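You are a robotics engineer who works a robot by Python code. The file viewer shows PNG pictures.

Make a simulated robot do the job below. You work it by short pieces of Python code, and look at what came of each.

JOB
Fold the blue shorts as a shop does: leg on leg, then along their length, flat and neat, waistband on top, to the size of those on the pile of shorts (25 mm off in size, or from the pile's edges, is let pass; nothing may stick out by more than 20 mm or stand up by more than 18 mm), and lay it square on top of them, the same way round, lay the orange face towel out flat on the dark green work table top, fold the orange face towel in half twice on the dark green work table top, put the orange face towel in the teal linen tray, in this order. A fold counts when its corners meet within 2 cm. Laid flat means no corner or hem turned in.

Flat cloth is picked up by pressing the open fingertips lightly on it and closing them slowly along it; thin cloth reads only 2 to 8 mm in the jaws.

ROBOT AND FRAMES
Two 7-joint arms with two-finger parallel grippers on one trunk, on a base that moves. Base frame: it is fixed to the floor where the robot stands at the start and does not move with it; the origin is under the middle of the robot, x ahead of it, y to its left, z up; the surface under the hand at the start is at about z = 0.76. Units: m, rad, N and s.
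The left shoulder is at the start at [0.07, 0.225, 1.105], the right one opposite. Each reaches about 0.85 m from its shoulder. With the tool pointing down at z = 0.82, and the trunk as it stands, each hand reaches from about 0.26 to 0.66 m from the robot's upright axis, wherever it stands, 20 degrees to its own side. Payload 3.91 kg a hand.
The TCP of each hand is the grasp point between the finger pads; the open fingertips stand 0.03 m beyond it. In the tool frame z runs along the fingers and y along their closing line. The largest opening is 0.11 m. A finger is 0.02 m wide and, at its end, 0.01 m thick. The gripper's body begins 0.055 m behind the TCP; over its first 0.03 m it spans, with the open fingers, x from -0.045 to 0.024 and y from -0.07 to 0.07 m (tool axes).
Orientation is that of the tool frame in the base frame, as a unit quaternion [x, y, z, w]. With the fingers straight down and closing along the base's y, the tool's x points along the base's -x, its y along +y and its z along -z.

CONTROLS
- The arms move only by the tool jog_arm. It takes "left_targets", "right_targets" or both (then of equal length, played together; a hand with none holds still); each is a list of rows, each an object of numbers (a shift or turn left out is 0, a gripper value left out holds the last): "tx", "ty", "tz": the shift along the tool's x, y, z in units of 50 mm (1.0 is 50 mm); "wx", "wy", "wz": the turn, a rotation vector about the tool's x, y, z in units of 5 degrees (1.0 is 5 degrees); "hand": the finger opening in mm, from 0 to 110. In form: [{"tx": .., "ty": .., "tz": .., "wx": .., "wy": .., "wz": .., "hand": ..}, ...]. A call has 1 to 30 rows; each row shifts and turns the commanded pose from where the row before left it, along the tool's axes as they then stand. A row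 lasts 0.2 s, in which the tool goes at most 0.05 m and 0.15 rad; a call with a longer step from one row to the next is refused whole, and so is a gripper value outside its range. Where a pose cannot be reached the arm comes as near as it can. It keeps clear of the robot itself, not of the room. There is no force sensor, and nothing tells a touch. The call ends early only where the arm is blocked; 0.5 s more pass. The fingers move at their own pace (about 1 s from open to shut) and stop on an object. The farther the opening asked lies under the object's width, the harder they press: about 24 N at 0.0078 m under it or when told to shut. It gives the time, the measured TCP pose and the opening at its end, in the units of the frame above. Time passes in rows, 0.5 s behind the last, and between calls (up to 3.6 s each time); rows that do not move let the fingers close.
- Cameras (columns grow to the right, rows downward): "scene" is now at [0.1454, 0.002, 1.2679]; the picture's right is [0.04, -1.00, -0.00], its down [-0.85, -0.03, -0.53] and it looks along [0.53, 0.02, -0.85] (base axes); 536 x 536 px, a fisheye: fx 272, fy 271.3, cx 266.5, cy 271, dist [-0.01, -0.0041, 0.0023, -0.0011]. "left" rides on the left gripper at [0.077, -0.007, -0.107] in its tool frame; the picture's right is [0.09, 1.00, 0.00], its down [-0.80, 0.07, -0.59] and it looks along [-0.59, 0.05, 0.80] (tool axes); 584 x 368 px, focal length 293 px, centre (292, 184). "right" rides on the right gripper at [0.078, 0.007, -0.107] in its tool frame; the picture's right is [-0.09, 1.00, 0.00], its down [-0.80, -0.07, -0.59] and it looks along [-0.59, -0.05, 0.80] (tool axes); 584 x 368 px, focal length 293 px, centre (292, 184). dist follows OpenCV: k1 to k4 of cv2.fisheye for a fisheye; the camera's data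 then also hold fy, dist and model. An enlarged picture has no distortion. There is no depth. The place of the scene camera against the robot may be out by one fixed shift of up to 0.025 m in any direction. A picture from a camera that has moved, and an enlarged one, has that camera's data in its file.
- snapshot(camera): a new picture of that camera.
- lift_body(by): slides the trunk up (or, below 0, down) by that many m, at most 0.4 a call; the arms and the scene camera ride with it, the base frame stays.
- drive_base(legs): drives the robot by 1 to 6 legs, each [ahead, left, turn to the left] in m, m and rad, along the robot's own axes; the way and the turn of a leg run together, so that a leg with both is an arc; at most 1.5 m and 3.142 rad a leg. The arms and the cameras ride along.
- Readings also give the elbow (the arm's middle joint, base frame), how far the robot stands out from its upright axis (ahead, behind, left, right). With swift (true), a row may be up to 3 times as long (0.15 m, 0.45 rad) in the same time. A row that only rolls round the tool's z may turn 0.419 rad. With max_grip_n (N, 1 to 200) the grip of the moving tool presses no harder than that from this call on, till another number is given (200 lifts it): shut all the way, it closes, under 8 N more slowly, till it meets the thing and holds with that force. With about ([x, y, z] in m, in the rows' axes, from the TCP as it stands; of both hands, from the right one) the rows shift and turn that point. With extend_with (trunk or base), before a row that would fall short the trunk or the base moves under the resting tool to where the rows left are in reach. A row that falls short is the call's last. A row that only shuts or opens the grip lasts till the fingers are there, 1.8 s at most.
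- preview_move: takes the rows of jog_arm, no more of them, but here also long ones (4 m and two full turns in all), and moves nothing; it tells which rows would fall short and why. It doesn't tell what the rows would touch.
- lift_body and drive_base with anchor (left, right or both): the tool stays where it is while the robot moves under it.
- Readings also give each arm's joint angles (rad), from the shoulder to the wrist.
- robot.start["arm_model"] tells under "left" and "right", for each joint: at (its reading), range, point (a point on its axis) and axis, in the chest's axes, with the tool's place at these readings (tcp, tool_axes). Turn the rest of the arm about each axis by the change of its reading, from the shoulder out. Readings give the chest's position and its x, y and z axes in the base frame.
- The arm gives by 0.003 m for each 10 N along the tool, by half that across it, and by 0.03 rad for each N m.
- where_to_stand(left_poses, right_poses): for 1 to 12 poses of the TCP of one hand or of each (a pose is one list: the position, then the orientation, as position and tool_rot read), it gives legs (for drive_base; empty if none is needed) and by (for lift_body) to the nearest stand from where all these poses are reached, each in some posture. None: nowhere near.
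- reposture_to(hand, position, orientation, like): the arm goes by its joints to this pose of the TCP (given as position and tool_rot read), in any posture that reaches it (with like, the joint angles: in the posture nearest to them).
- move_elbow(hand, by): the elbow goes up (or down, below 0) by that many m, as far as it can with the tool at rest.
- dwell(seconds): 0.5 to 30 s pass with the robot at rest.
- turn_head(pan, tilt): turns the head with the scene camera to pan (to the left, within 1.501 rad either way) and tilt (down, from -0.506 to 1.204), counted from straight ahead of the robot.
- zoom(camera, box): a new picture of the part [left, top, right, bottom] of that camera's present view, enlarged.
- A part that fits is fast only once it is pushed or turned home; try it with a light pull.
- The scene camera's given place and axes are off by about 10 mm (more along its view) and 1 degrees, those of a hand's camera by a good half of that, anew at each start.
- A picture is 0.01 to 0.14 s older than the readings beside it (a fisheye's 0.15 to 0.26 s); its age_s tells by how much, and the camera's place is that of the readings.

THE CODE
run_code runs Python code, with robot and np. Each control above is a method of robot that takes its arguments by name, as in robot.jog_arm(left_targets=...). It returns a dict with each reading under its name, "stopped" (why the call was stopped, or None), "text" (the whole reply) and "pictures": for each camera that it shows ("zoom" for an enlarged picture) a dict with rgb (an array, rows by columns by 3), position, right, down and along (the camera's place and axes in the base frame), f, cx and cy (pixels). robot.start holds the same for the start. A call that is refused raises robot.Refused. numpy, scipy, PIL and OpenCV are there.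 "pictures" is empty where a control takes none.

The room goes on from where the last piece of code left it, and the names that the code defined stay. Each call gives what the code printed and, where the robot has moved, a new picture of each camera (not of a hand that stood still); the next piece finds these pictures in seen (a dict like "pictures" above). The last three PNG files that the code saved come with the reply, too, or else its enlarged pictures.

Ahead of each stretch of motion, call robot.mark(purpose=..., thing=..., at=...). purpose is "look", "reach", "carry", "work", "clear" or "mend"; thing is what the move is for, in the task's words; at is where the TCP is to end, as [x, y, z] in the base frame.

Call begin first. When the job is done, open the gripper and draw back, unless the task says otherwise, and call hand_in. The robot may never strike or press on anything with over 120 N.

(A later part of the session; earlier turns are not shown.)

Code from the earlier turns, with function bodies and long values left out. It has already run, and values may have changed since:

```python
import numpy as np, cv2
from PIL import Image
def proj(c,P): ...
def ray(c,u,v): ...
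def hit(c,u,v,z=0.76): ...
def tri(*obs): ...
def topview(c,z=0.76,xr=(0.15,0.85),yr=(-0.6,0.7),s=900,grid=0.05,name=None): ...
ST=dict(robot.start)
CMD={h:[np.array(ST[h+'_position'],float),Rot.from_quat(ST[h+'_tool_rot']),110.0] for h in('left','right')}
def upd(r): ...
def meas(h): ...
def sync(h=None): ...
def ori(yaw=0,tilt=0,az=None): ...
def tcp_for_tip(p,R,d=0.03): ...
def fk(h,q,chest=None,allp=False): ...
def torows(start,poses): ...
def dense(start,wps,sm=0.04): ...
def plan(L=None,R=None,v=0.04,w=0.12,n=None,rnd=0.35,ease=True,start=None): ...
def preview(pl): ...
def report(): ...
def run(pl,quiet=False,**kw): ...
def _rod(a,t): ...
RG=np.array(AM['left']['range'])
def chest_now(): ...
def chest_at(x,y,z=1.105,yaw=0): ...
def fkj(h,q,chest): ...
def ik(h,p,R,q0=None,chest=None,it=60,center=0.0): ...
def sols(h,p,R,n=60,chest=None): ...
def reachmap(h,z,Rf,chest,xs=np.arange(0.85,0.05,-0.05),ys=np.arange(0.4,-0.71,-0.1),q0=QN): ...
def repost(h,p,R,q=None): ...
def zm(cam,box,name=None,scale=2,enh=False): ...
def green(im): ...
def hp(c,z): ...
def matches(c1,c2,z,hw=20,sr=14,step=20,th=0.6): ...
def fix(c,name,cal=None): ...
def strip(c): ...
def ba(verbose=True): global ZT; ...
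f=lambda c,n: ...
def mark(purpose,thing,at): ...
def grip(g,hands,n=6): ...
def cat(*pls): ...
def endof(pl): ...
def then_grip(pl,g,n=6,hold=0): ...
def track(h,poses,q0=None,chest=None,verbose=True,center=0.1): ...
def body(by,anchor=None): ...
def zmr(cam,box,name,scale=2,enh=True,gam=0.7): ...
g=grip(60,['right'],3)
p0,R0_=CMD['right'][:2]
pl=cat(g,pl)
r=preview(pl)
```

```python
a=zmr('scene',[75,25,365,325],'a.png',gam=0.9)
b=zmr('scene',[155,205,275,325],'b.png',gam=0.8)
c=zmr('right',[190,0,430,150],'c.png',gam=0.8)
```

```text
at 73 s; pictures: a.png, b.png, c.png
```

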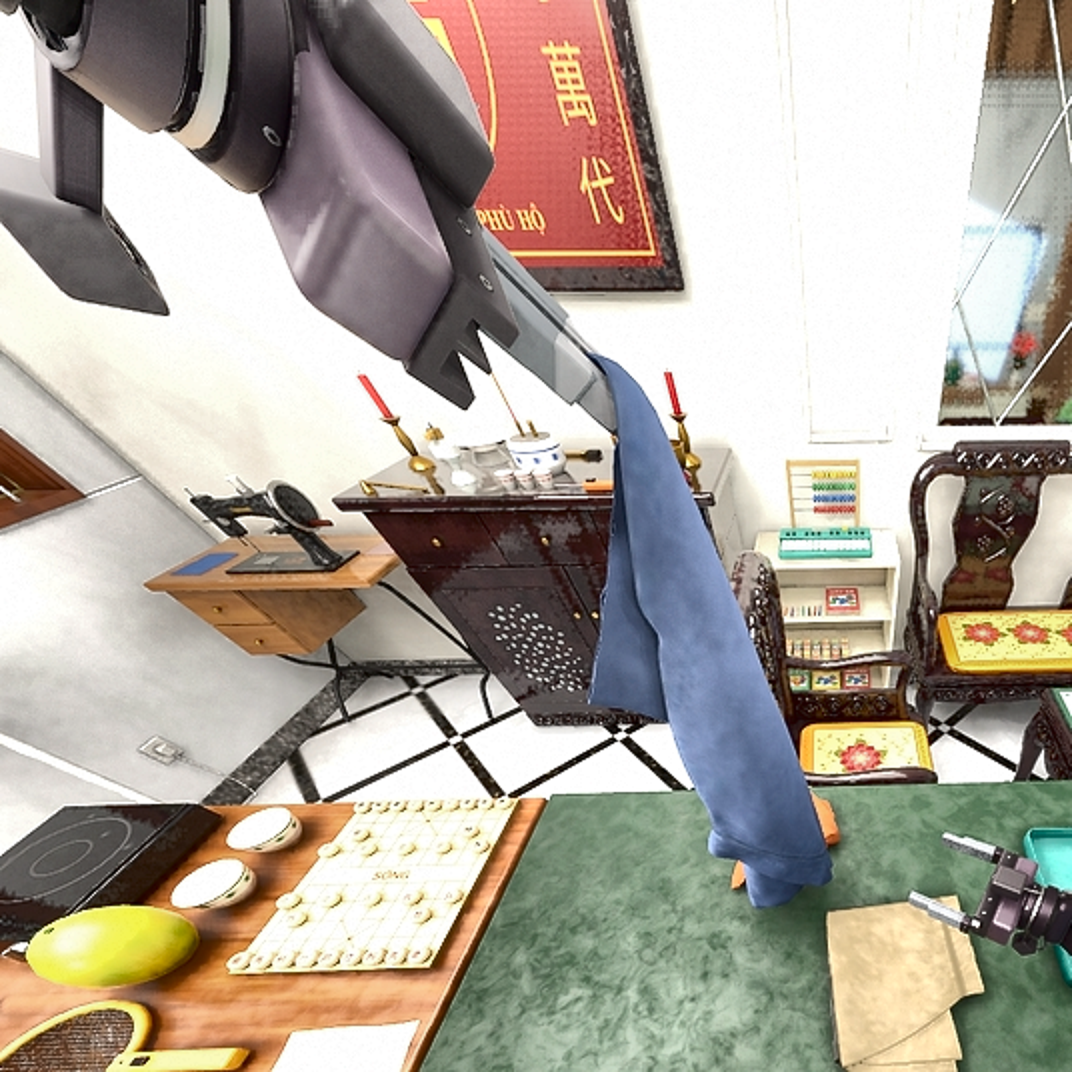

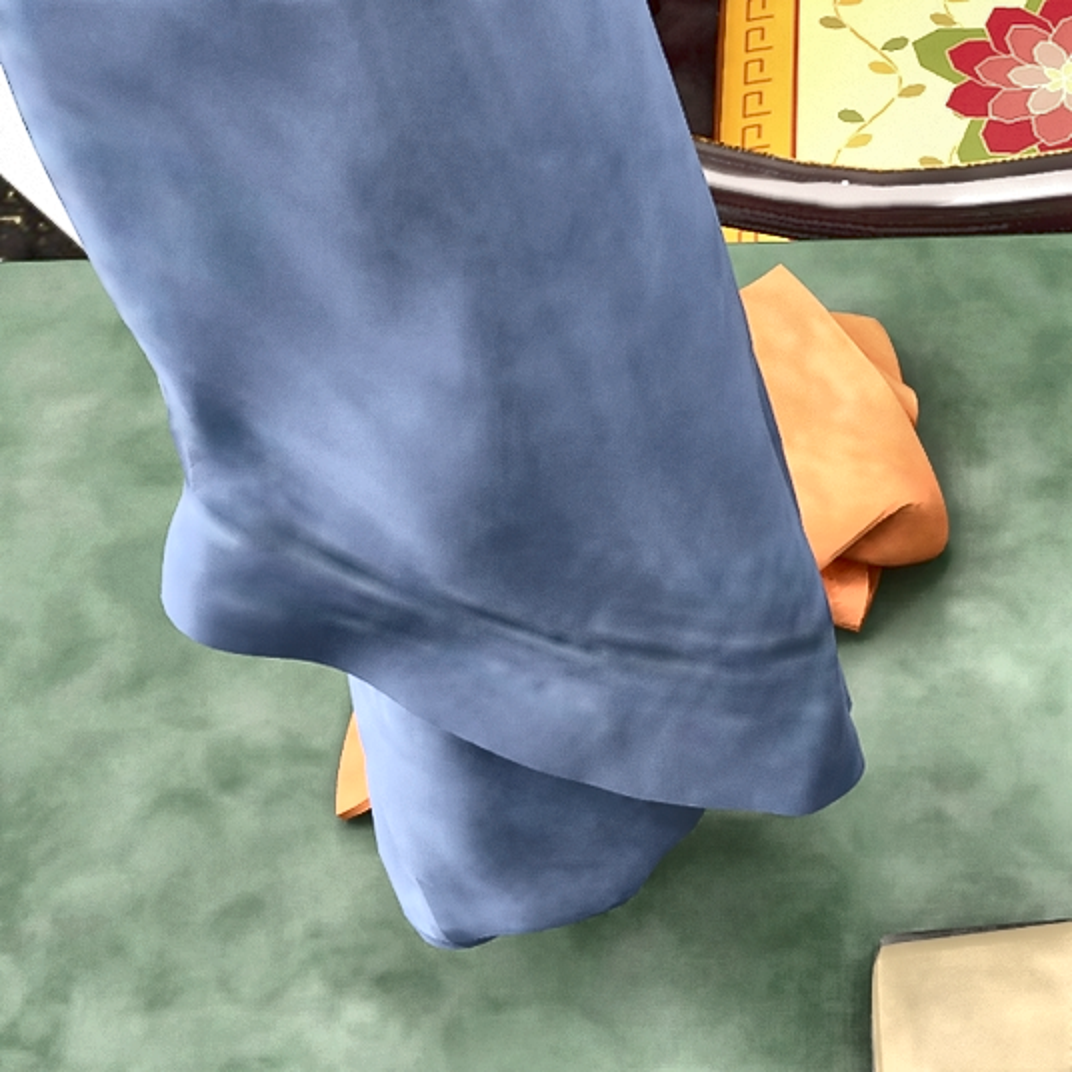

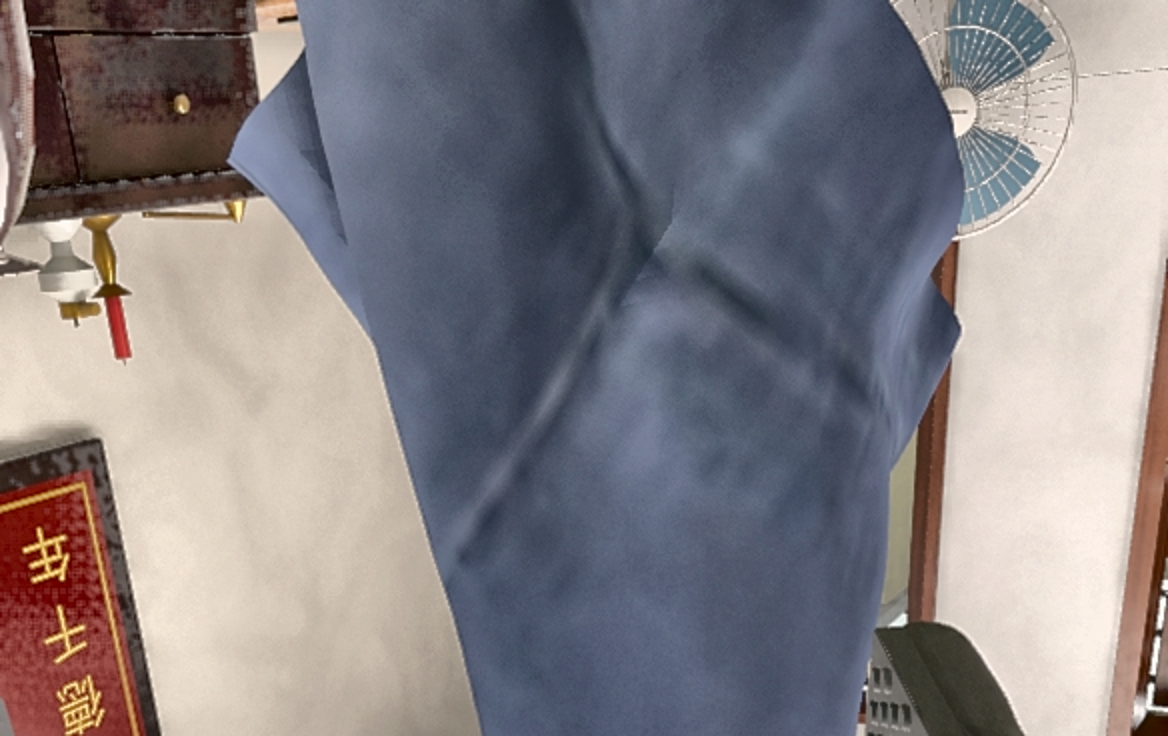

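```python
tipL=CMD['left'][0]+CMD['left'][1].apply([0,0,0.015]);print('tip',tipL)
for nm,uv in dict(groove=(190,490),corner=(168,615),mid=(350,672),mid2=(600,790),right=(863,765),g2=(570,640),g3=(835,640),low=(460,947)).items():
    print(nm,[(z,hit(b,*uv,z)[:2].round(3).tolist(),proj(c,hit(b,*uv,z)).round(0).tolist()) for z in(1.0,1.04,1.08)])
for yaw in(-15,0,15,30):
  for az,tl in((-25,45),(-50,45),(-70,50)):
    q,e1,e2=ik('left',np.array([0.55,0.04,1.49]),ori(yaw,tl,az),center=0.2);print(yaw,az,q.round(2),round(e1,3),round(e2,2))
```

```text
tip [0.50010277 0.165289   1.46996304]
groove [(1.0, [0.505, 0.246], [767.0, 203.0]), (1.04, [0.478, 0.227], [832.0, 348.0]), (1.08, [0.451, 0.209], [899.0, 497.0])]
corner [(1.0, [0.464, 0.242], [898.0, 195.0]), (1.04, [0.44, 0.224], [958.0, 347.0]), (1.08, [0.417, 0.206], [1019.0, 503.0])]
mid [(1.0, [0.448, 0.19], [908.0, 205.0]), (1.04, [0.426, 0.175], [975.0, 374.0]), (1.08, [0.403, 0.161], [1042.0, 545.0])]
mid2 [(1.0, [0.416, 0.118], [981.0, 220.0]), (1.04, [0.396, 0.109], [1055.0, 423.0]), (1.08, [0.376, 0.101], [1127.0, 623.0])]
right [(1.0, [0.426, 0.051], [847.0, 254.0]), (1.04, [0.406, 0.047], [946.0, 488.0]), (1.08, [0.385, 0.044], [1041.0, 710.0])]
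g2 [(1.0, [0.461, 0.132], [796.0, 226.0]), (1.04, [0.437, 0.123], [878.0, 412.0]), (1.08, [0.414, 0.113], [960.0, 596.0])]
g3 [(1.0, [0.464, 0.061], [672.0, 258.0]), (1.04, [0.44, 0.057], [779.0, 473.0]), (1.08, [0.417, 0.052], [884.0, 680.0])]
low [(1.0, [0.371, 0.147], [1225.0, 197.0]), (1.04, [0.355, 0.136], [1277.0, 401.0]), (1.08, [0.338, 0.125], [1328.0, 601.0])]
-15 -25 [ 2.42  0.48 -1.63  1.54 -1.3   0.25  2.53] 0.0 0.0
-15 -50 [ 2.3   0.58 -1.54  1.47 -1.22  0.46  2.51] 0.0 0.0
-15 -70 [ 2.18  0.62 -1.46  1.38 -1.17  0.66  2.5 ] 0.0 0.0
0 -25 [ 2.4   0.48 -1.59  1.53 -1.33  0.23  2.78] 0.0 0.0
0 -50 [ 2.27  0.57 -1.49  1.46 -1.25  0.44  2.75] 0.0 0.0
0 -70 [ 2.15  0.61 -1.41  1.36 -1.21  0.63  2.74] 0.0 0.0
15 -25 [ 2.28  0.47 -1.42  1.5  -1.45  0.13  2.98] 0.001 0.0
15 -50 [ 2.22  0.56 -1.4   1.44 -1.32  0.38  2.98] 0.0 0.0
15 -70 [ 2.12  0.6  -1.35  1.35 -1.26  0.6   2.98] 0.0 0.0
30 -25 [ 2.26  0.43 -1.42  1.3  -1.45  0.19  2.98] 0.034 0.12
30 -50 [ 2.14  0.48 -1.29  1.22 -1.45  0.37  2.98] 0.026 0.09
30 -70 [ 2.06  0.49 -1.23  1.12 -1.45  0.57  2.98] 0.02 0.07
at 73 s; pictures: none, as the robot has not moved
```

```python
def margin(q): return float(np.min(np.minimum(q-RG[:,0],RG[:,1]-q)))
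for P in([0.55,0.05,1.49],[0.58,0.12,1.49],[0.55,0.18,1.49]):
  for yaw,az,tl in((5,5,35),(5,25,45),(5,45,50),(15,45,55),(5,55,60)):
    q,e1,e2=ik('left',np.array(P),ori(yaw,tl,az),center=0.2);print(P,yaw,az,tl,q.round(2),round(e1,3),round(e2,2))
for y in(0.0,0.08,0.15):
  for az in(-25,-10,10):
    R=ori(az,80,az);q,e1,e2=ik('right',np.array([0.5,y,1.05]),R,center=0.2);q2,e3,e4=ik('right',np.array([0.5,y,1.05])-R.apply([0,0,0.1]),R,center=0.2);print(y,az,q.round(2),round(e1,3),q2.round(2),round(e3,3))
```

```text
[0.55, 0.05, 1.49] 5 5 35 [ 2.64  0.13 -1.98  1.27 -1.44  0.51  2.71] 0.0 0.0
[0.55, 0.05, 1.49] 5 25 45 [ 2.74 -0.06 -2.15  1.28 -1.45  0.49  2.72] 0.0 0.0
[0.55, 0.05, 1.49] 5 45 50 [ 2.8  -0.38 -2.47  1.14 -1.45  0.76  2.56] 0.005 0.02
[0.55, 0.05, 1.49] 15 45 55 [ 2.81 -0.38 -2.44  1.19 -1.45  0.66  2.78] 0.006 0.02
[0.55, 0.05, 1.49] 5 55 60 [ 2.84 -0.38 -2.46  1.29 -1.45  0.62  2.57] 0.029 0.12
[0.58, 0.12, 1.49] 5 5 35 [ 2.6   0.27 -2.02  1.26 -1.44  0.46  2.56] 0.0 0.0
[0.58, 0.12, 1.49] 5 25 45 [ 2.68  0.12 -2.15  1.31 -1.45  0.36  2.61] 0.0 0.0
[0.58, 0.12, 1.49] 5 45 50 [ 2.73 -0.23 -2.49  1.15 -1.45  0.62  2.48] 0.0 0.0
[0.58, 0.12, 1.49] 15 45 55 [ 2.74 -0.23 -2.46  1.21 -1.45  0.52  2.71] 0.0 0.0
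[0.58, 0.12, 1.49] 5 55 60 [ 2.77 -0.38 -2.55  1.25 -1.45  0.57  2.54] 0.023 0.07
[0.55, 0.18, 1.49] 5 5 35 [ 2.7   0.47 -2.05  1.45 -1.45  0.45  2.54] 0.0 0.0
[0.55, 0.18, 1.49] 5 25 45 [ 2.78  0.32 -2.17  1.54 -1.45  0.33  2.61] 0.0 0.0
[0.55, 0.18, 1.49] 5 45 50 [ 2.84 -0.   -2.42  1.43 -1.45  0.49  2.53] 0.0 0.0
[0.55, 0.18, 1.49] 15 45 55 [ 2.84 -0.01 -2.41  1.48 -1.45  0.41  2.76] 0.0 0.0
[0.55, 0.18, 1.49] 5 55 60 [ 2.85 -0.19 -2.55  1.43 -1.45  0.5   2.52] 0.002 0.02
0.0 -25 [ 0.08 -0.28 -0.96  1.43  1.44 -0.1  -0.15] 0.0 [-0.21 -0.38 -1.06  1.56  1.45  0.17 -0.25] 0.002
0.0 -10 [ 0.15  0.02 -1.13  1.65  1.33 -0.34 -0.08] 0.0 [-0.16 -0.05 -1.18  1.85  1.37 -0.07 -0.29] 0.0
0.0 10 [ 0.66  0.45 -1.7   1.82  1.26 -0.72  0.41] 0.0 [ 0.15  0.48 -1.45  2.11  1.3  -0.4  -0.02] 0.0
0.08 -25 [ 0.14 -0.38 -1.04  1.24  1.45 -0.12 -0.06] 0.018 [-0.14 -0.38 -1.15  1.45  1.45  0.11 -0.18] 0.034
0.08 -10 [ 0.19 -0.23 -1.17  1.37  1.37 -0.28 -0.07] 0.0 [-0.14 -0.29 -1.21  1.57  1.38  0.01 -0.26] 0.0
0.08 10 [ 0.65  0.18 -1.7   1.61  1.31 -0.76  0.34] 0.0 [ 0.14  0.19 -1.44  1.91  1.31 -0.37 -0.13] 0.0
0.15 -25 [ 0.24 -0.38 -1.17  1.14  1.45 -0.26  0.03] 0.044 [-0.06 -0.38 -1.24  1.37  1.45  0.01 -0.12] 0.065
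0.15 -10 [ 0.35 -0.38 -1.32  1.07  1.45 -0.41  0.09] 0.007 [-0.02 -0.38 -1.31  1.36  1.45 -0.07 -0.16] 0.017
0.15 10 [ 0.67 -0.05 -1.72  1.37  1.3  -0.81  0.38] 0.0 [ 0.16 -0.04 -1.47  1.69  1.34 -0.37 -0.13] 0.0
at 73 s; pictures: none, as the robot has not moved
```

```python
pl=plan(L=[([0.565,0.04,1.49],ori(10,40,15),0)],R=[([0.39,-0.10,1.04],ori(28,80,28),90)],v=0.02,w=0.075)
track('left',pl['left']);track('right',pl['right']);r=preview(pl)
if 'every row' in r['text']:
    mark('reach','blue shorts',[0.39,-0.10,1.04]);run(pl)
```

```text
left end q [ 2.65  0.   -2.05  1.19 -1.45  0.47  2.78] bad [] 0
right end q [ 0.1   1.07 -1.33  2.24  0.81 -0.18  0.5 ] bad [] 0
20 rows: every row is in reach
left [0.5605 0.0415 1.4918] err [-4.5  1.5  1.8] rot err 0.4 open 0.0038 q [ 2.7   0.03 -2.08  1.27 -1.4   0.5   2.82]
right [ 0.3903 -0.1023  1.0415] err [ 0.3 -2.3  1.5] rot err 0.2 open 0.0904 q [ 0.8   1.02 -2.13  2.21  1.14 -0.28  0.62]
t 82.3 base [-0.0007, 0.0016, -0.0] chest [0.0041, -0.0009, 1.3552]
at 83 s; pictures: scene, right, left
```

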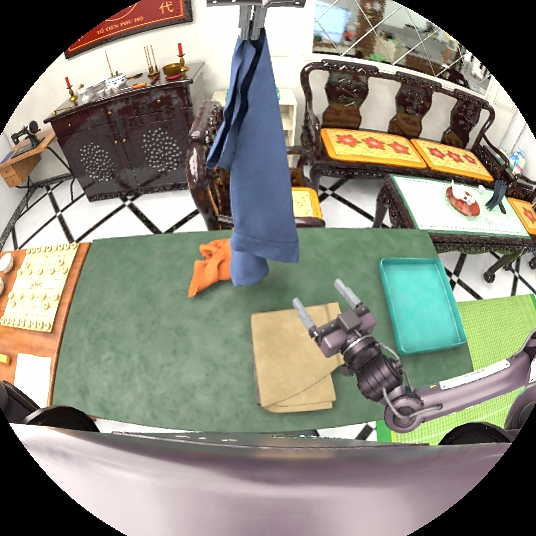

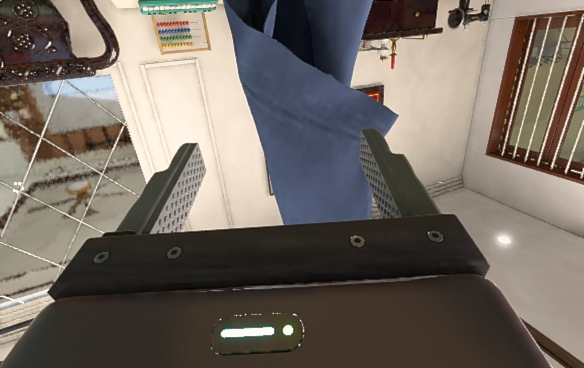

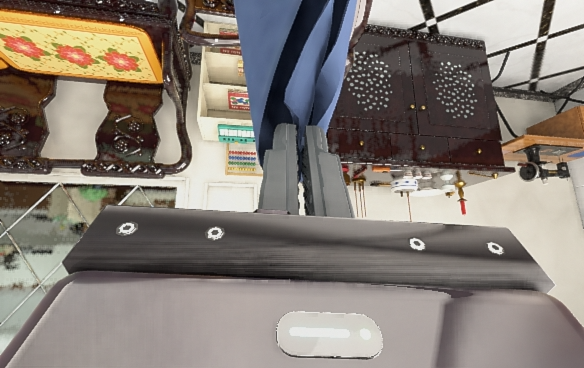

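```python
a=zmr('scene',[150,20,370,300],'a.png',gam=0.9)
b=zmr('scene',[215,195,315,295],'b.png',gam=0.8)
c=zmr('right',[190,0,450,165],'c.png',gam=0.8)
```

```text
at 89 s; pictures: a.png, b.png, c.png
```

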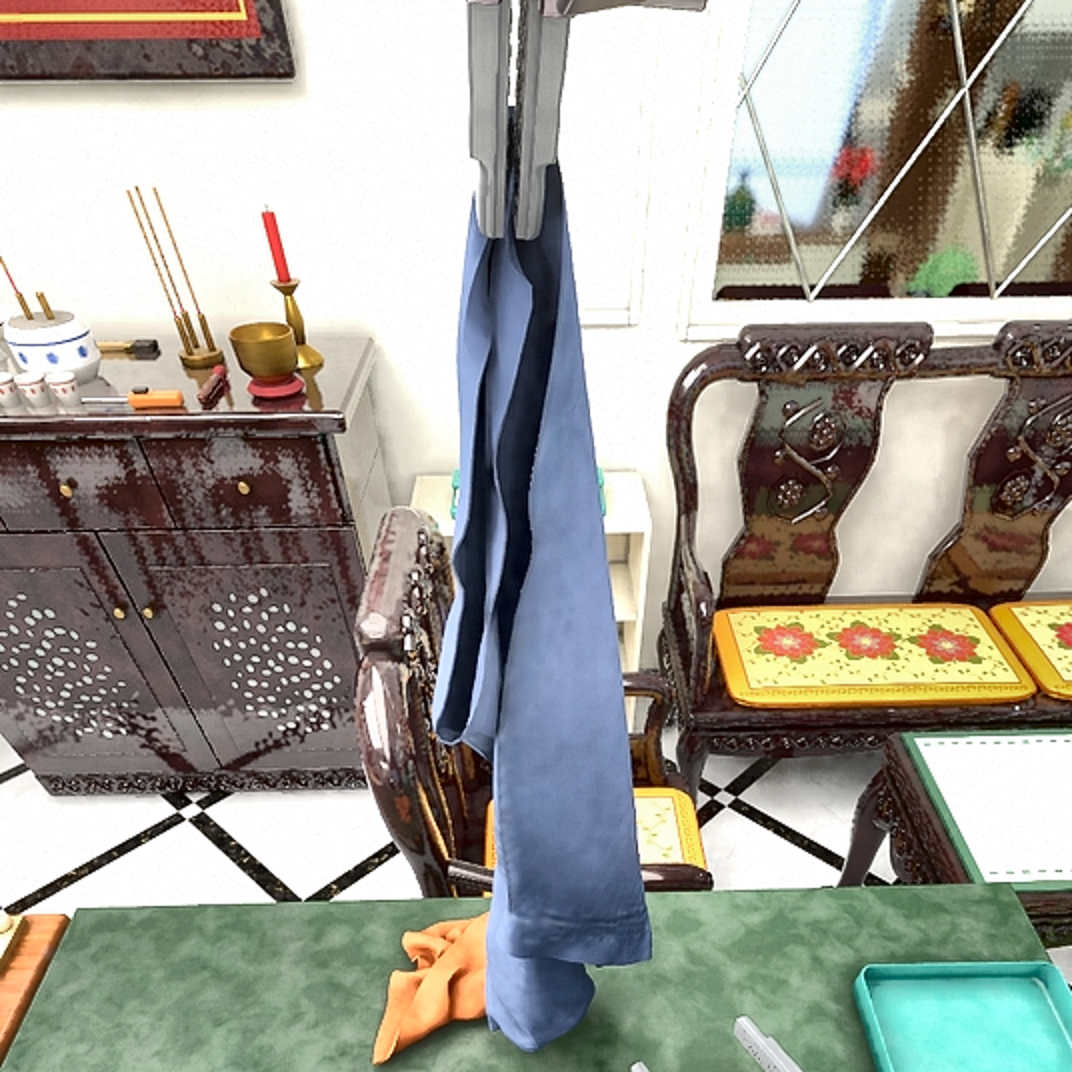

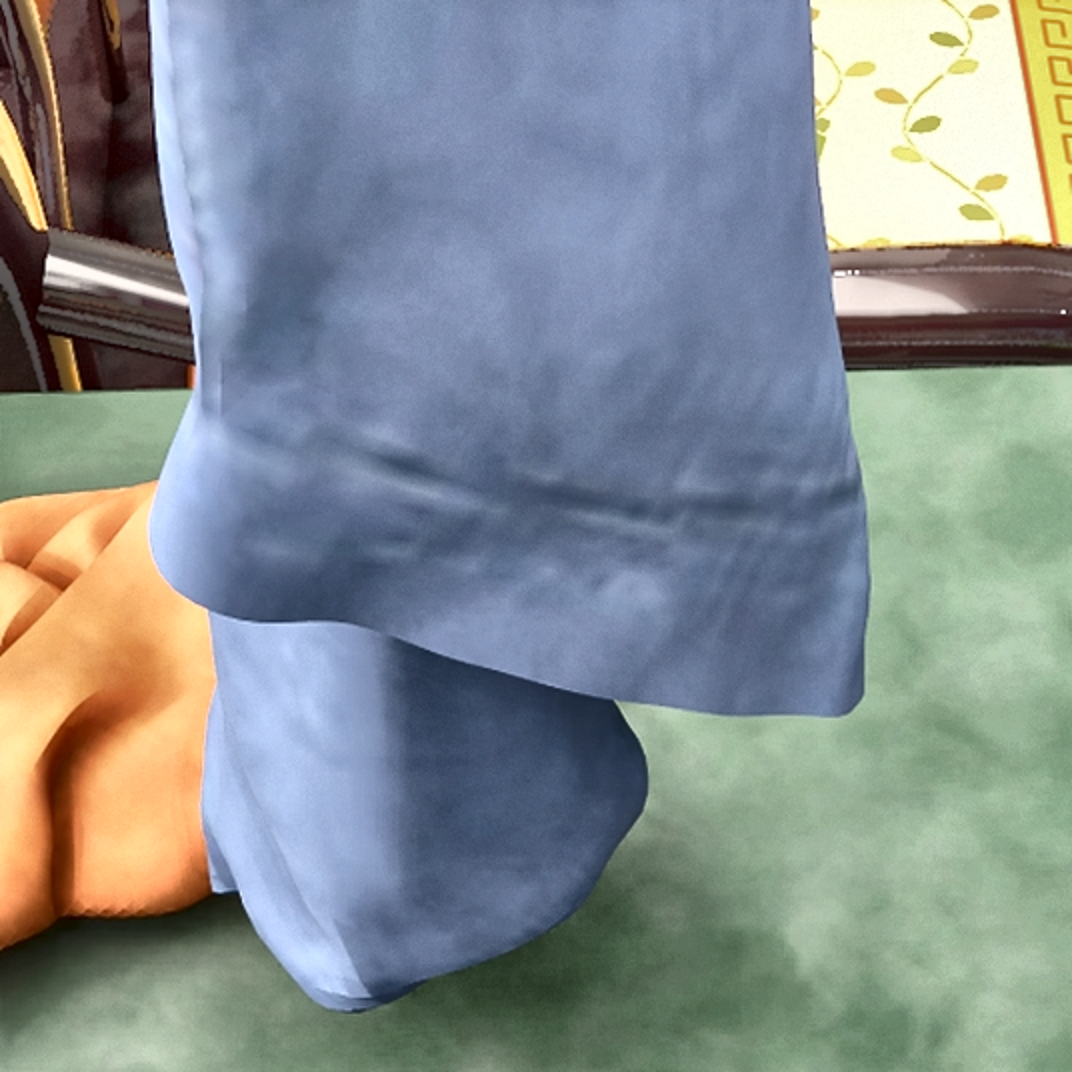

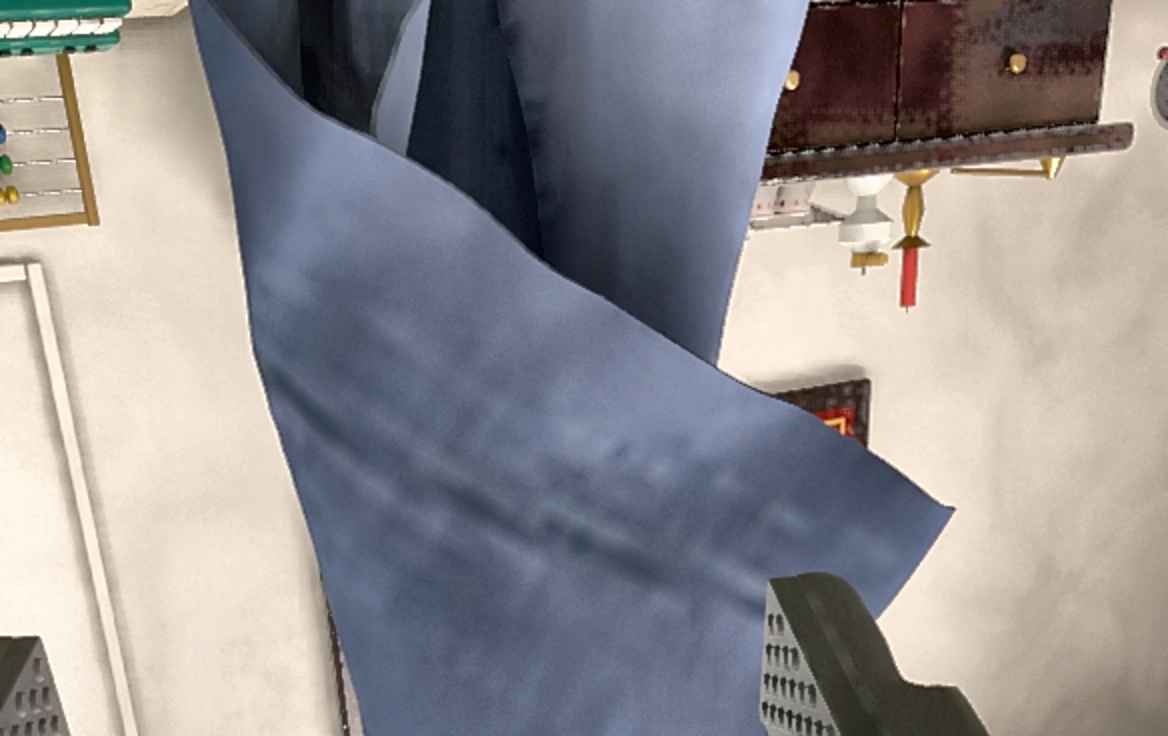

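```python
def curve_match(c1,pts1,c2,pts2,n=40):
    P2=np.concatenate([np.linspace(pts2[i],pts2[i+1],n) for i in range(len(pts2)-1)])
    for u in pts1:
        res=[tri((c1,*u),(c2,*v)) for v in P2];e=np.array([r[1].max() for r in res])
        idx=[i for i in range(len(e)) if (i==0 or e[i]<e[i-1]) and (i==len(e)-1 or e[i]<=e[i+1]) and e[i]<0.006]
        print(u,[(res[i][0].round(3).tolist(),float(e[i]),P2[i].round(0).tolist()) for i in idx])
curve_match(c,[(955,510),(870,452),(770,393),(660,330),(545,262),(410,157),(320,110)],b,[(200,415),(150,520),(160,570),(210,610),(260,622),(340,622),(440,655),(610,700),(750,716),(850,714),(865,690)],15)
print(tri((c,545,525),(b,420,475)))
```

```text
(955, 510) [([0.507, 0.103, 1.066], 0.0042, [150.0, 520.0]), ([0.499, 0.098, 1.063], 0.0013, [160.0, 570.0])]
(870, 452) [([0.53, 0.101, 1.053], 0.0, [164.0, 490.0]), ([0.514, 0.094, 1.048], 0.0057, [174.0, 581.0]), ([0.511, 0.09, 1.047], 0.0053, [192.0, 596.0]), ([0.507, 0.086, 1.046], 0.0049, [210.0, 610.0]), ([0.503, 0.077, 1.045], 0.0019, [260.0, 622.0]), ([0.501, 0.074, 1.045], 0.0001, [283.0, 622.0])]
(770, 393) [([0.563, 0.098, 1.04], 0.0013, [200.0, 415.0]), ([0.516, 0.061, 1.03], 0.0039, [340.0, 622.0]), ([0.508, 0.05, 1.029], 0.0001, [404.0, 643.0])]
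(660, 330) [([0.512, 0.023, 1.013], 0.0004, [525.0, 678.0])]
(545, 262) [([0.52, 0.002, 0.996], 0.0026, [610.0, 700.0]), ([0.517, -0.002, 0.997], 0.0001, [640.0, 703.0])]
(410, 157) [([0.529, -0.024, 0.976], 0.0002, [730.0, 714.0])]
(320, 110) [([0.539, -0.033, 0.965], 0.0045, [750.0, 716.0]), ([0.536, -0.039, 0.966], 0.0, [793.0, 715.0])]
(array([0.5457, 0.0318, 1.0551]), array([0.018, 0.018]))
at 89 s; pictures: none, as the robot has not moved
```

```python
for z in(0.765,0.79,0.82): print(hit(b,350,1010,z).round(3))
mark('work','blue shorts',CMD['left'][0]+[0,0,0.06]);body(0.06);report()
```

```text
[0.558 0.081 0.765]
[0.545 0.078 0.79 ]
[0.529 0.075 0.82 ]
left [0.5614 0.0403 1.5514] err [-4.5  1.5  1.8] rot err 0.3 open 0.0038 q [ 2.71  0.02 -2.1   1.27 -1.39  0.52  2.82]
right [ 0.3919 -0.1027  1.1014] err [ 0.3 -2.3  1.5] rot err 0.2 open 0.0904 q [ 0.78  1.03 -2.11  2.21  1.14 -0.28  0.62]
t 91.0 base [-0.0007, 0.0016, -0.0] chest [0.0051, -0.0009, 1.4134]
at 91 s; pictures: scene, right, left
```

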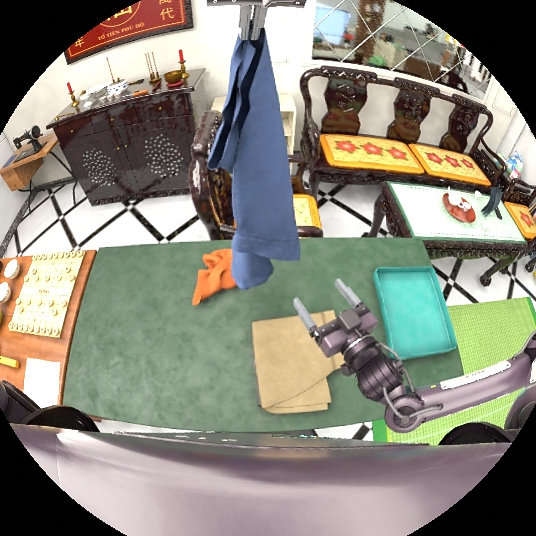

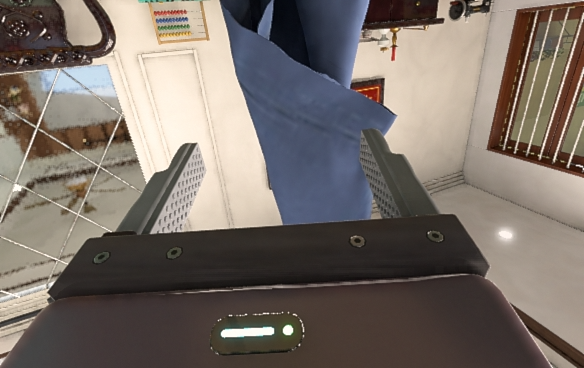

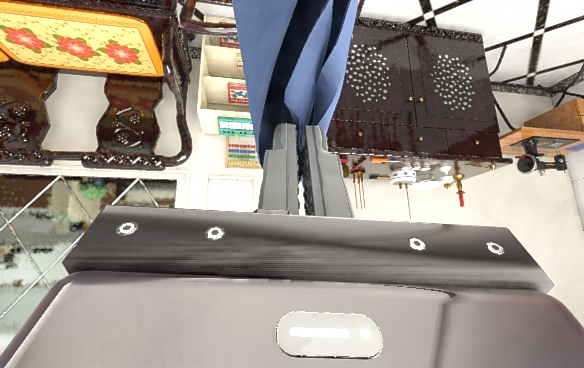

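```python
print(ST['trunk travel left (down, up)'])
for nm,R in(('state1',ori(-75,48,-25)),('state2',ori(10,40,15))): print(nm,R.inv().apply([0,0,-1]).round(2))
for P in([0.54,0.04,1.50],[0.52,0.08,1.47],[0.56,0.10,1.48]):
  for yaw,az,tl in((15,0,0),(15,30,15),(15,60,20),(15,90,20),(15,60,35),(20,80,35),(15,60,45)):
    R=ori(yaw,tl,az);q,e1,e2=ik('left',np.array(P),R,center=0.2);print(P,yaw,az,tl,R.inv().apply([0,0,-1]).round(2),q.round(2),round(e1,3),round(e2,2))
```

```text
[-0.91, 0.03]
state1 [ 0.48 -0.57  0.67]
state2 [ 0.64 -0.06  0.77]
[0.54, 0.04, 1.5] 15 0 0 [0. 0. 1.] [ 2.62 -0.21 -2.55  0.99 -1.39  1.46  2.62] 0.019 0.06
[0.54, 0.04, 1.5] 15 30 15 [ 0.25 -0.07  0.97] [ 2.65 -0.24 -2.47  1.   -1.43  1.19  2.65] 0.0 0.0
[0.54, 0.04, 1.5] 15 60 20 [ 0.24 -0.24  0.94] [ 2.69 -0.38 -2.55  1.04 -1.45  1.21  2.65] 0.025 0.07
[0.54, 0.04, 1.5] 15 90 20 [ 0.09 -0.33  0.94] [ 2.7  -0.38 -2.55  1.11 -1.45  1.27  2.64] 0.048 0.16
[0.54, 0.04, 1.5] 15 60 35 [ 0.41 -0.41  0.82] [ 2.73 -0.38 -2.55  1.13 -1.45  1.03  2.66] 0.02 0.07
[0.54, 0.04, 1.5] 20 80 35 [ 0.29 -0.5   0.82] [ 2.75 -0.38 -2.55  1.21 -1.45  1.09  2.72] 0.045 0.19
[0.54, 0.04, 1.5] 15 60 45 [ 0.5  -0.5   0.71] [ 2.75 -0.38 -2.55  1.19 -1.45  0.9   2.67] 0.037 0.09
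[0.52, 0.08, 1.47] 15 0 0 [0. 0. 1.] [ 2.64 -0.1  -2.54  1.14 -1.37  1.37  2.62] 0.0 0.0
[0.52, 0.08, 1.47] 15 30 15 [ 0.25 -0.07  0.97] [ 2.65  0.05 -2.24  1.31 -1.45  0.9   2.78] 0.0 0.0
[0.52, 0.08, 1.47] 15 60 20 [ 0.24 -0.24  0.94] [ 2.7  -0.22 -2.51  1.2  -1.45  1.13  2.65] 0.0 0.0
[0.52, 0.08, 1.47] 15 90 20 [ 0.09 -0.33  0.94] [ 2.72 -0.38 -2.55  1.21 -1.45  1.26  2.66] 0.05 0.11
[0.52, 0.08, 1.47] 15 60 35 [ 0.41 -0.41  0.82] [ 2.74 -0.33 -2.51  1.27 -1.45  0.98  2.72] 0.0 0.0
[0.52, 0.08, 1.47] 20 80 35 [ 0.29 -0.5   0.82] [ 2.76 -0.38 -2.55  1.32 -1.45  1.08  2.76] 0.028 0.11
[0.52, 0.08, 1.47] 15 60 45 [ 0.5  -0.5   0.71] [ 2.77 -0.38 -2.49  1.34 -1.45  0.86  2.79] 0.003 0.01
[0.56, 0.1, 1.48] 15 0 0 [0. 0. 1.] [ 2.56 -0.08 -2.55  1.01 -1.45  1.3   2.5 ] 0.014 0.05
[0.56, 0.1, 1.48] 15 30 15 [ 0.25 -0.07  0.97] [ 2.59 -0.04 -2.39  1.1  -1.45  0.99  2.62] 0.0 0.0
[0.56, 0.1, 1.48] 15 60 20 [ 0.24 -0.24  0.94] [ 2.62 -0.19 -2.55  1.09 -1.45  1.07  2.57] 0.009 0.04
[0.56, 0.1, 1.48] 15 90 20 [ 0.09 -0.33  0.94] [ 2.63 -0.18 -2.55  1.17 -1.45  1.11  2.57] 0.035 0.15
[0.56, 0.1, 1.48] 15 60 35 [ 0.41 -0.41  0.82] [ 2.66 -0.28 -2.55  1.17 -1.45  0.9   2.65] 0.007 0.03
[0.56, 0.1, 1.48] 20 80 35 [ 0.29 -0.5   0.82] [ 2.7  -0.38 -2.55  1.25 -1.45  0.99  2.76] 0.051 0.16
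[0.56, 0.1, 1.48] 15 60 45 [ 0.5  -0.5   0.71] [ 2.69 -0.38 -2.55  1.23 -1.45  0.8   2.73] 0.015 0.04
at 91 s; pictures: none, as the robot has not moved
```

```python
pl=plan(L=[([0.53,0.07,1.485],ori(20,18,50),0)],R=[([0.375,-0.06,1.04],ori(15,78,15),90)],v=0.015,w=0.06)
track('left',pl['left']);track('right',pl['right']);r=preview(pl)
if 'every row' in r['text']:
    mark('reach','blue shorts',[0.375,-0.06,1.04]);run(pl)
```

```text
left end q [ 2.68 -0.22 -2.5   1.12 -1.45  1.15  2.72] bad [] 0
right end q [-0.09  0.67 -1.28  2.01  1.02 -0.17  0.25] bad [] 0
10 rows: every row is in reach
left [0.5245 0.0729 1.4862] err [-5.5  2.9  1.2] rot err 0.2 open 0.0037 q [ 2.72 -0.18 -2.47  1.18 -1.43  1.12  2.75]
right [ 0.3743 -0.0628  1.0409] err [-0.7 -2.8  0.9] rot err 0.1 open 0.0904 q [ 0.32  0.69 -1.77  1.97  1.33 -0.34  0.36]
t 98.9 base [-0.0007, 0.0016, -0.0] chest [0.0047, -0.0008, 1.4135]
at 99 s; pictures: scene, right, left
```

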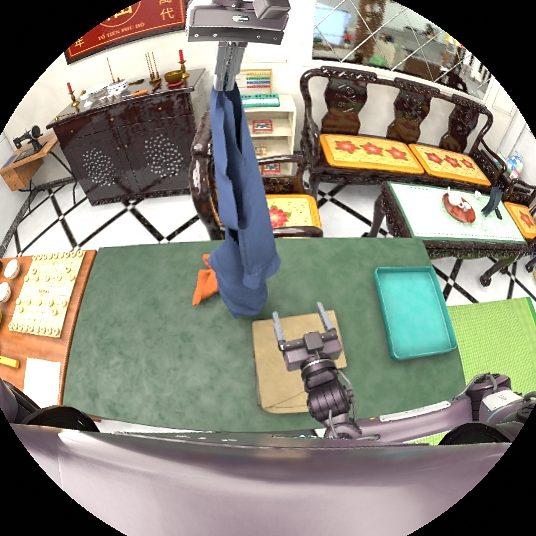

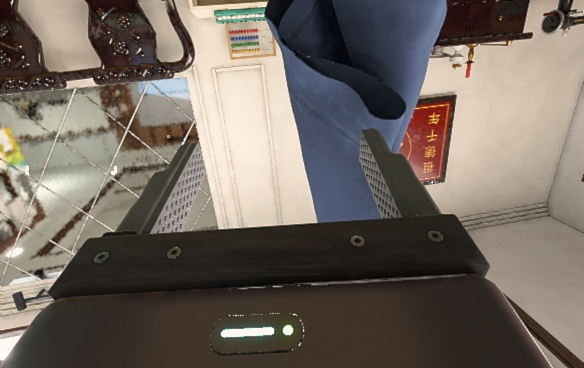

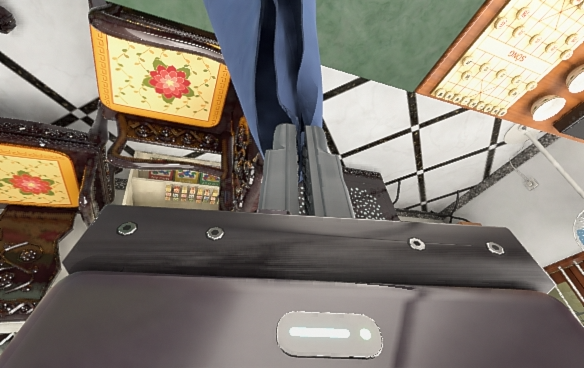

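```python
b=zmr('scene',[195,210,305,325],'b.png',gam=0.8)
c=zmr('right',[240,0,470,150],'c.png',gam=0.7)
```

```text
at 105 s; pictures: b.png, c.png
```

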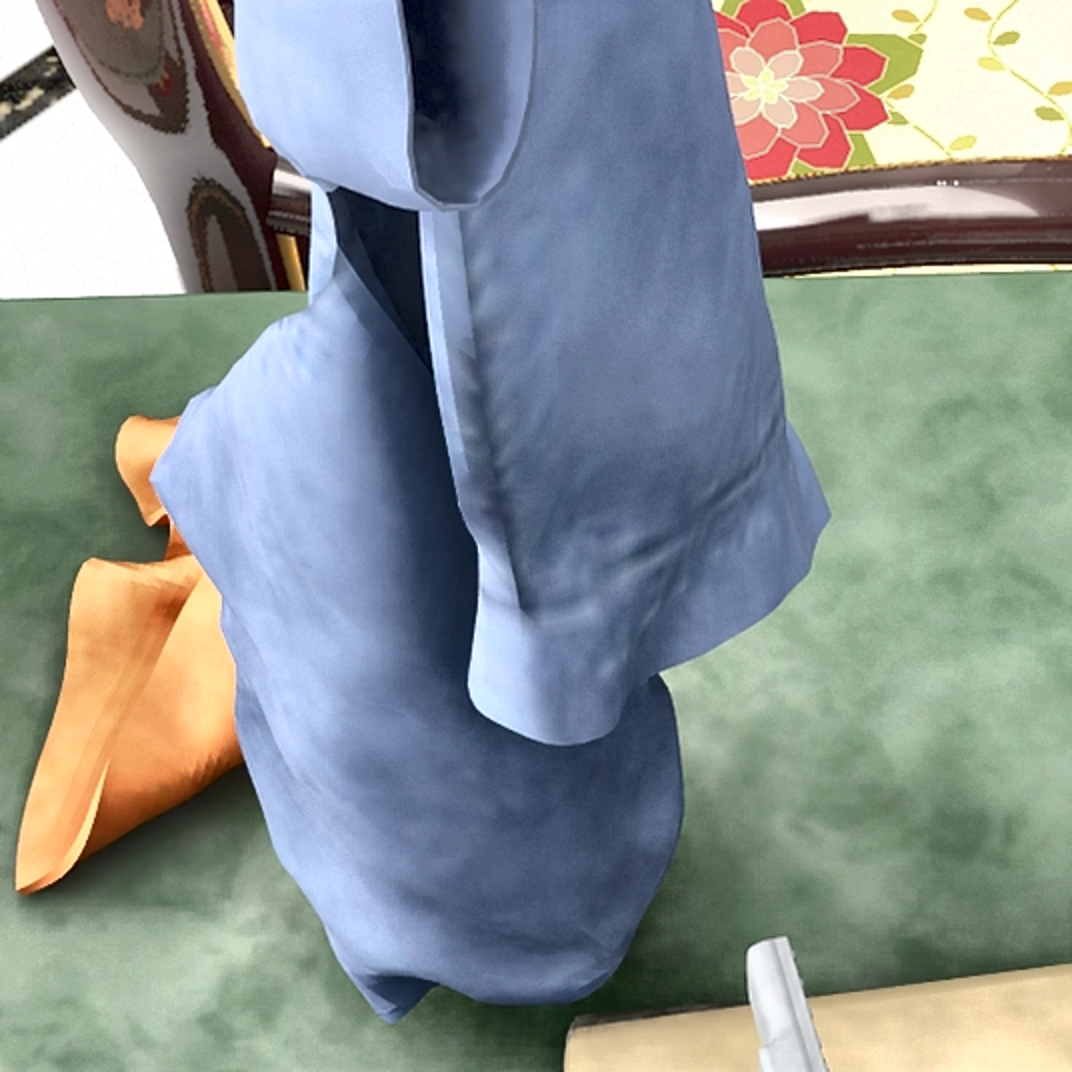

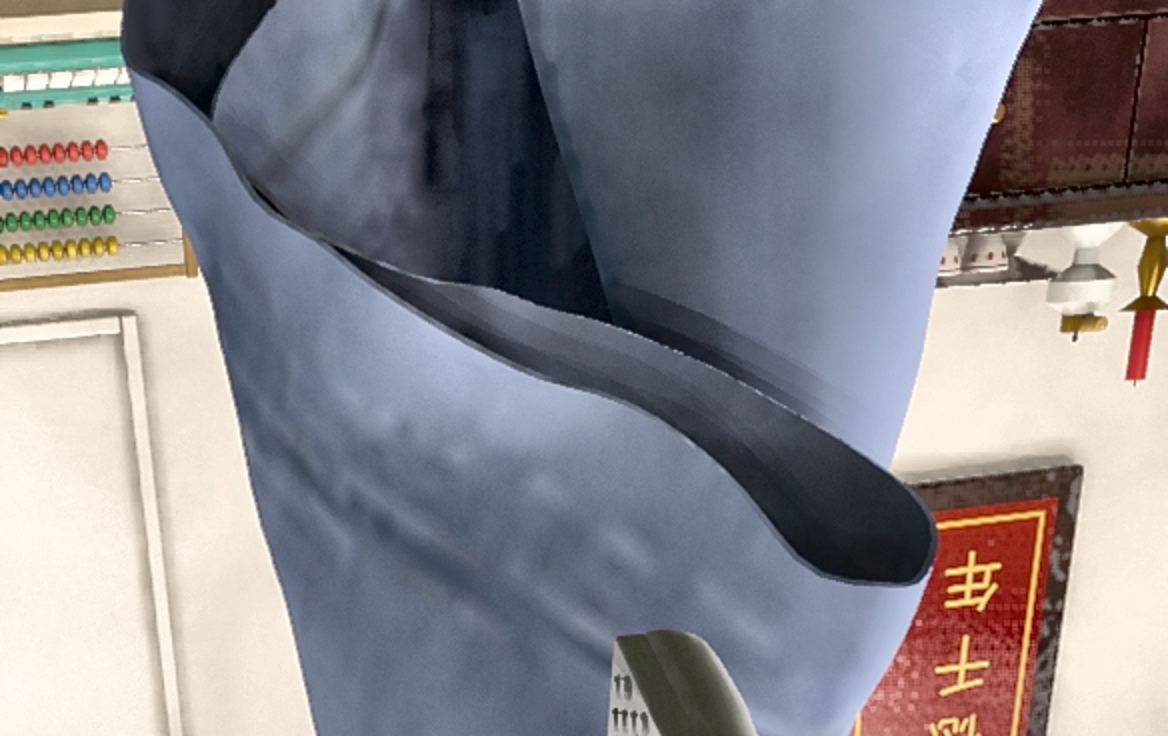

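```python
curve_match(c,[(935,545),(915,582),(830,578),(740,485),(620,400),(520,368),(330,242),(210,120)],b,[(478,560),(470,700),(500,725),(560,745),(610,735),(635,690),(660,672),(750,627),(810,570),(831,515)],15)
```

```text
(935, 545) [([0.452, 0.076, 1.038], 0.0046, [470.0, 700.0])]
(915, 582) [([0.45, 0.074, 1.043], 0.0027, [470.0, 700.0])]
(830, 578) [([0.466, 0.072, 1.044], 0.0001, [473.0, 650.0]), ([0.448, 0.062, 1.04], 0.0021, [500.0, 725.0]), ([0.445, 0.057, 1.039], 0.0001, [526.0, 734.0])]
(740, 485) [([0.501, 0.075, 1.032], 0.0, [478.0, 560.0]), ([0.452, 0.048, 1.024], 0.0025, [560.0, 745.0]), ([0.452, 0.044, 1.024], 0.0002, [581.0, 741.0])]
(620, 400) [([0.464, 0.034, 1.01], 0.0041, [610.0, 735.0]), ([0.471, 0.033, 1.011], 0.0, [628.0, 703.0])]
(520, 368) [([0.481, 0.027, 1.004], 0.0059, [635.0, 690.0]), ([0.485, 0.024, 1.005], 0.0018, [660.0, 672.0]), ([0.486, 0.022, 1.006], 0.0001, [673.0, 666.0])]
(330, 242) [([0.513, -0.0, 0.983], 0.0015, [750.0, 627.0]), ([0.515, -0.001, 0.983], 0.0, [759.0, 619.0])]
(210, 120) [([0.544, -0.014, 0.96], 0.0003, [801.0, 578.0])]
at 105 s; pictures: none, as the robot has not moved
```

```python
for az in(-15,-8,0):
    R=ori(az,68,az);p=np.array([0.459,0.056,1.054])
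    pl=plan(R=[(p-R.apply([0,0,0.07]),R,88),(p,R,88)],v=[0.03,0.018]);print(az);track('right',pl['right']);r=preview(pl)
    if 'every row' in r['text']: break
```

```text
-15
right end q [-0.11 -0.34 -0.94  1.45  1.25 -0.14 -0.19] bad [] 0
10 rows: right hand would fall short: row 5, 6 (row 5: the arm would meet the robot's body; short by 0.009 m and 0.035 rad; another posture of the arm reaches the last pose; with extend_with the robot looks for a place from which the rows are in reach)
-8
right end q [-0.12 -0.23 -0.97  1.56  1.16 -0.22 -0.2 ] bad [] 0
10 rows: right hand would fall short: row 6 (row 6: the arm would meet the robot's body; short by 0.007 m and 0.017 rad; another posture of the arm reaches the last pose; with extend_with the robot looks for a place from which the rows are in reach)
0
right end q [-0.1  -0.1  -1.    1.66  1.05 -0.33 -0.18] bad [] 0
10 rows: every row is in reach
at 110 s; pictures: scene
```

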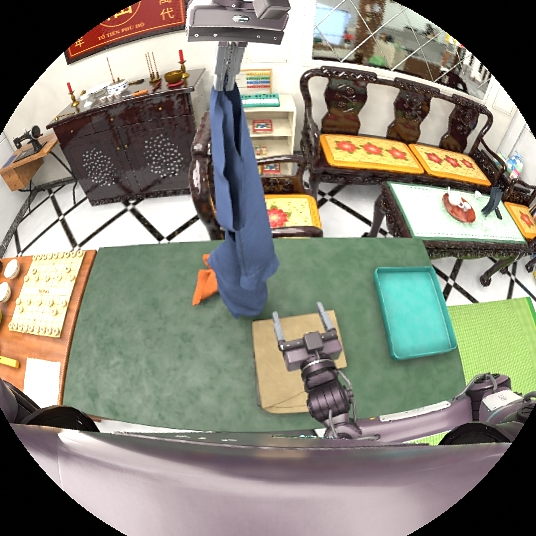

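```python
R1=ori(4,66,4);R=ori(-4,64,-4);p=np.array([0.460,0.051,1.054])
pl=plan(R=[(p-R1.apply([0,0,0.075]),R1,92),(p,R,92)],v=[0.03,0.018]);r=preview(pl)
if 'every row' in r['text']:
    mark('reach','blue shorts',p);run(then_grip(pl,0,6,1))
```

```text
10 rows: every row is in reach
left [0.5254 0.0749 1.4869] err [-4.6  4.9  1.9] rot err 0.2 open 0.0036 q [ 2.72 -0.18 -2.47  1.18 -1.43  1.12  2.75]
right [0.4596 0.0496 1.0552] err [-0.4 -1.4  1.2] rot err 0.2 open 0.0037 q [-0.03 -0.11 -1.06  1.64  1.21 -0.44 -0.19]
t 120.5 base [-0.0007, 0.0016, -0.0] chest [0.0046, -0.0007, 1.4141]
at 121 s; pictures: scene, right
```

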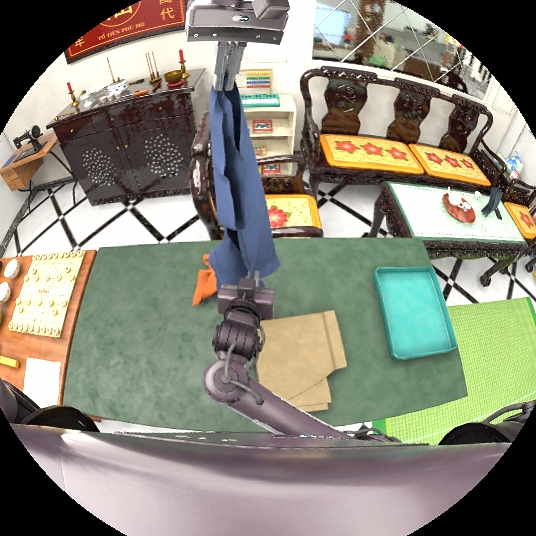

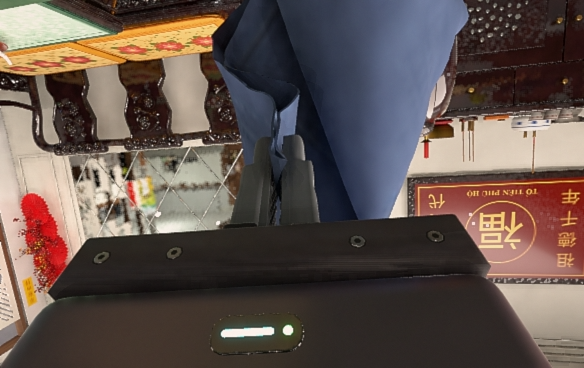

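```python
def pad(p,R): return np.asarray(p,float)-R.apply([0,0,0.015])
def W(p,R,g=None): return (pad(p,R),R,g)
def span(pl):
    return np.array([np.linalg.norm(a[0]+a[1].apply([0,0,0.015])-b[0]-b[1].apply([0,0,0.015])) for a,b in zip(pl['left'],pl['right'])]).round(3)
pl=plan(L=[W([0.52,0.12,1.47],ori(-15,22,25)),W([0.50,0.19,1.47],ori(-55,26,5)),W([0.49,0.25,1.47],ori(-90,28,0))],
        R=[W([0.46,-0.06,1.11],ori(28,58,20)),W([0.47,-0.16,1.26],ori(62,44,15)),W([0.49,-0.165,1.47],ori(90,28,0))],v=0.035,w=0.1)
print(span(pl));track('left',pl['left']);track('right',pl['right']);r=preview(pl)
if 'every row' in r['text']:
    mark('work','blue shorts',pl['right'][-1][0]);run(pl)
```

```text
[0.424 0.417 0.412 0.408 0.406 0.403 0.4   0.397 0.394 0.392 0.392 0.395
 0.398 0.399 0.399 0.398 0.397 0.398 0.403 0.41  0.415]
left end q [ 2.83  0.8  -2.16  1.83 -1.45  0.49  0.9 ] bad [] 0
right end q [ 0.67  0.09 -0.23  2.16  0.24 -1.99 -1.53] bad [(15, np.float64(0.019), np.float64(0.07)), (16, np.float64(0.044), np.float64(0.13)), (17, np.float64(0.064), np.float64(0.19))] 6
21 rows: every row is in reach
left [0.4785 0.2577 1.4836] err [-4.5  7.7  0.4] rot err 0.4 open 0.0036 q [ 2.92  0.8  -2.25  1.86 -1.4   0.54  0.91]
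right [ 0.4816 -0.1671  1.4854] err [-1.4 -2.1  2.2] rot err 0.3 open 0.0037 q [ 2.71  0.64 -1.97  1.82 -1.46  0.5   1.11]
t 127.5 base [-0.0007, 0.0016, -0.0] chest [0.0037, 0.0021, 1.4158]
at 128 s; pictures: scene, right, left
```

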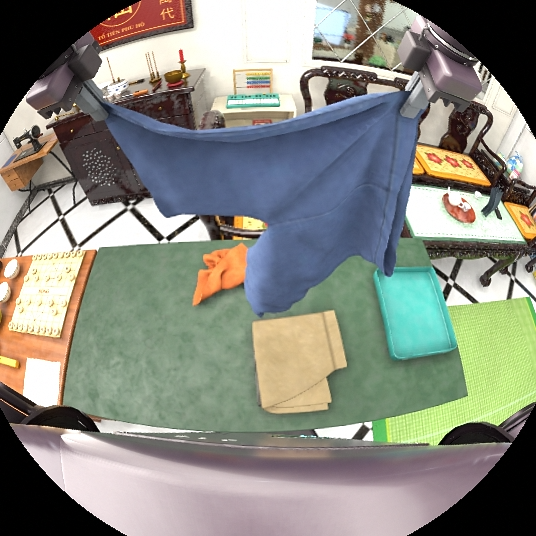

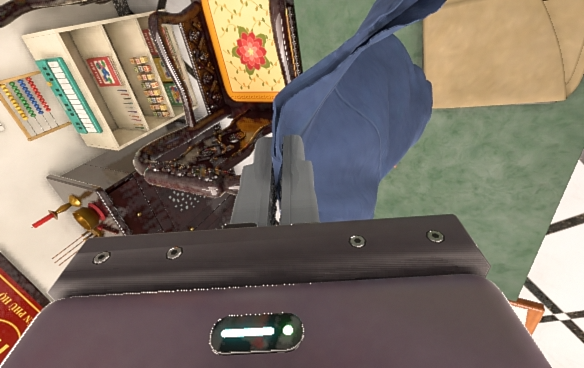

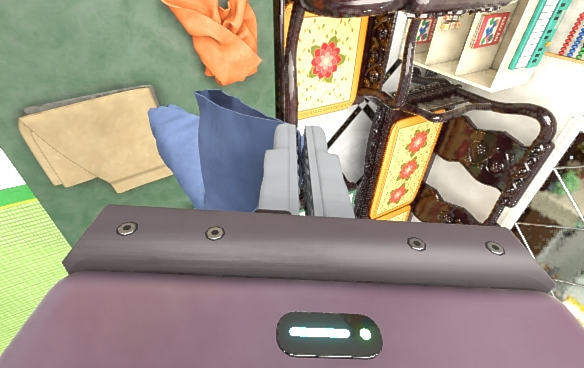

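```python
a=zmr('scene',[85,60,435,330],'a.png',gam=0.9)
mark('look','floor beside the work table',CMD['left'][0])
r=upd(robot.turn_head(pan=1.5,tilt=1.1))
s=robot.snapshot(camera='scene')['pictures']['scene']
Image.fromarray(s['rgb']).resize((1072,1072),Image.BICUBIC).save('b.png')
topview(fix(s,'scene'),0.0,(-1.0,1.0),(-0.3,1.7),450,0.2,'c.png');
```

```text
at 135 s; pictures: scene, a.png, b.png, c.png
```

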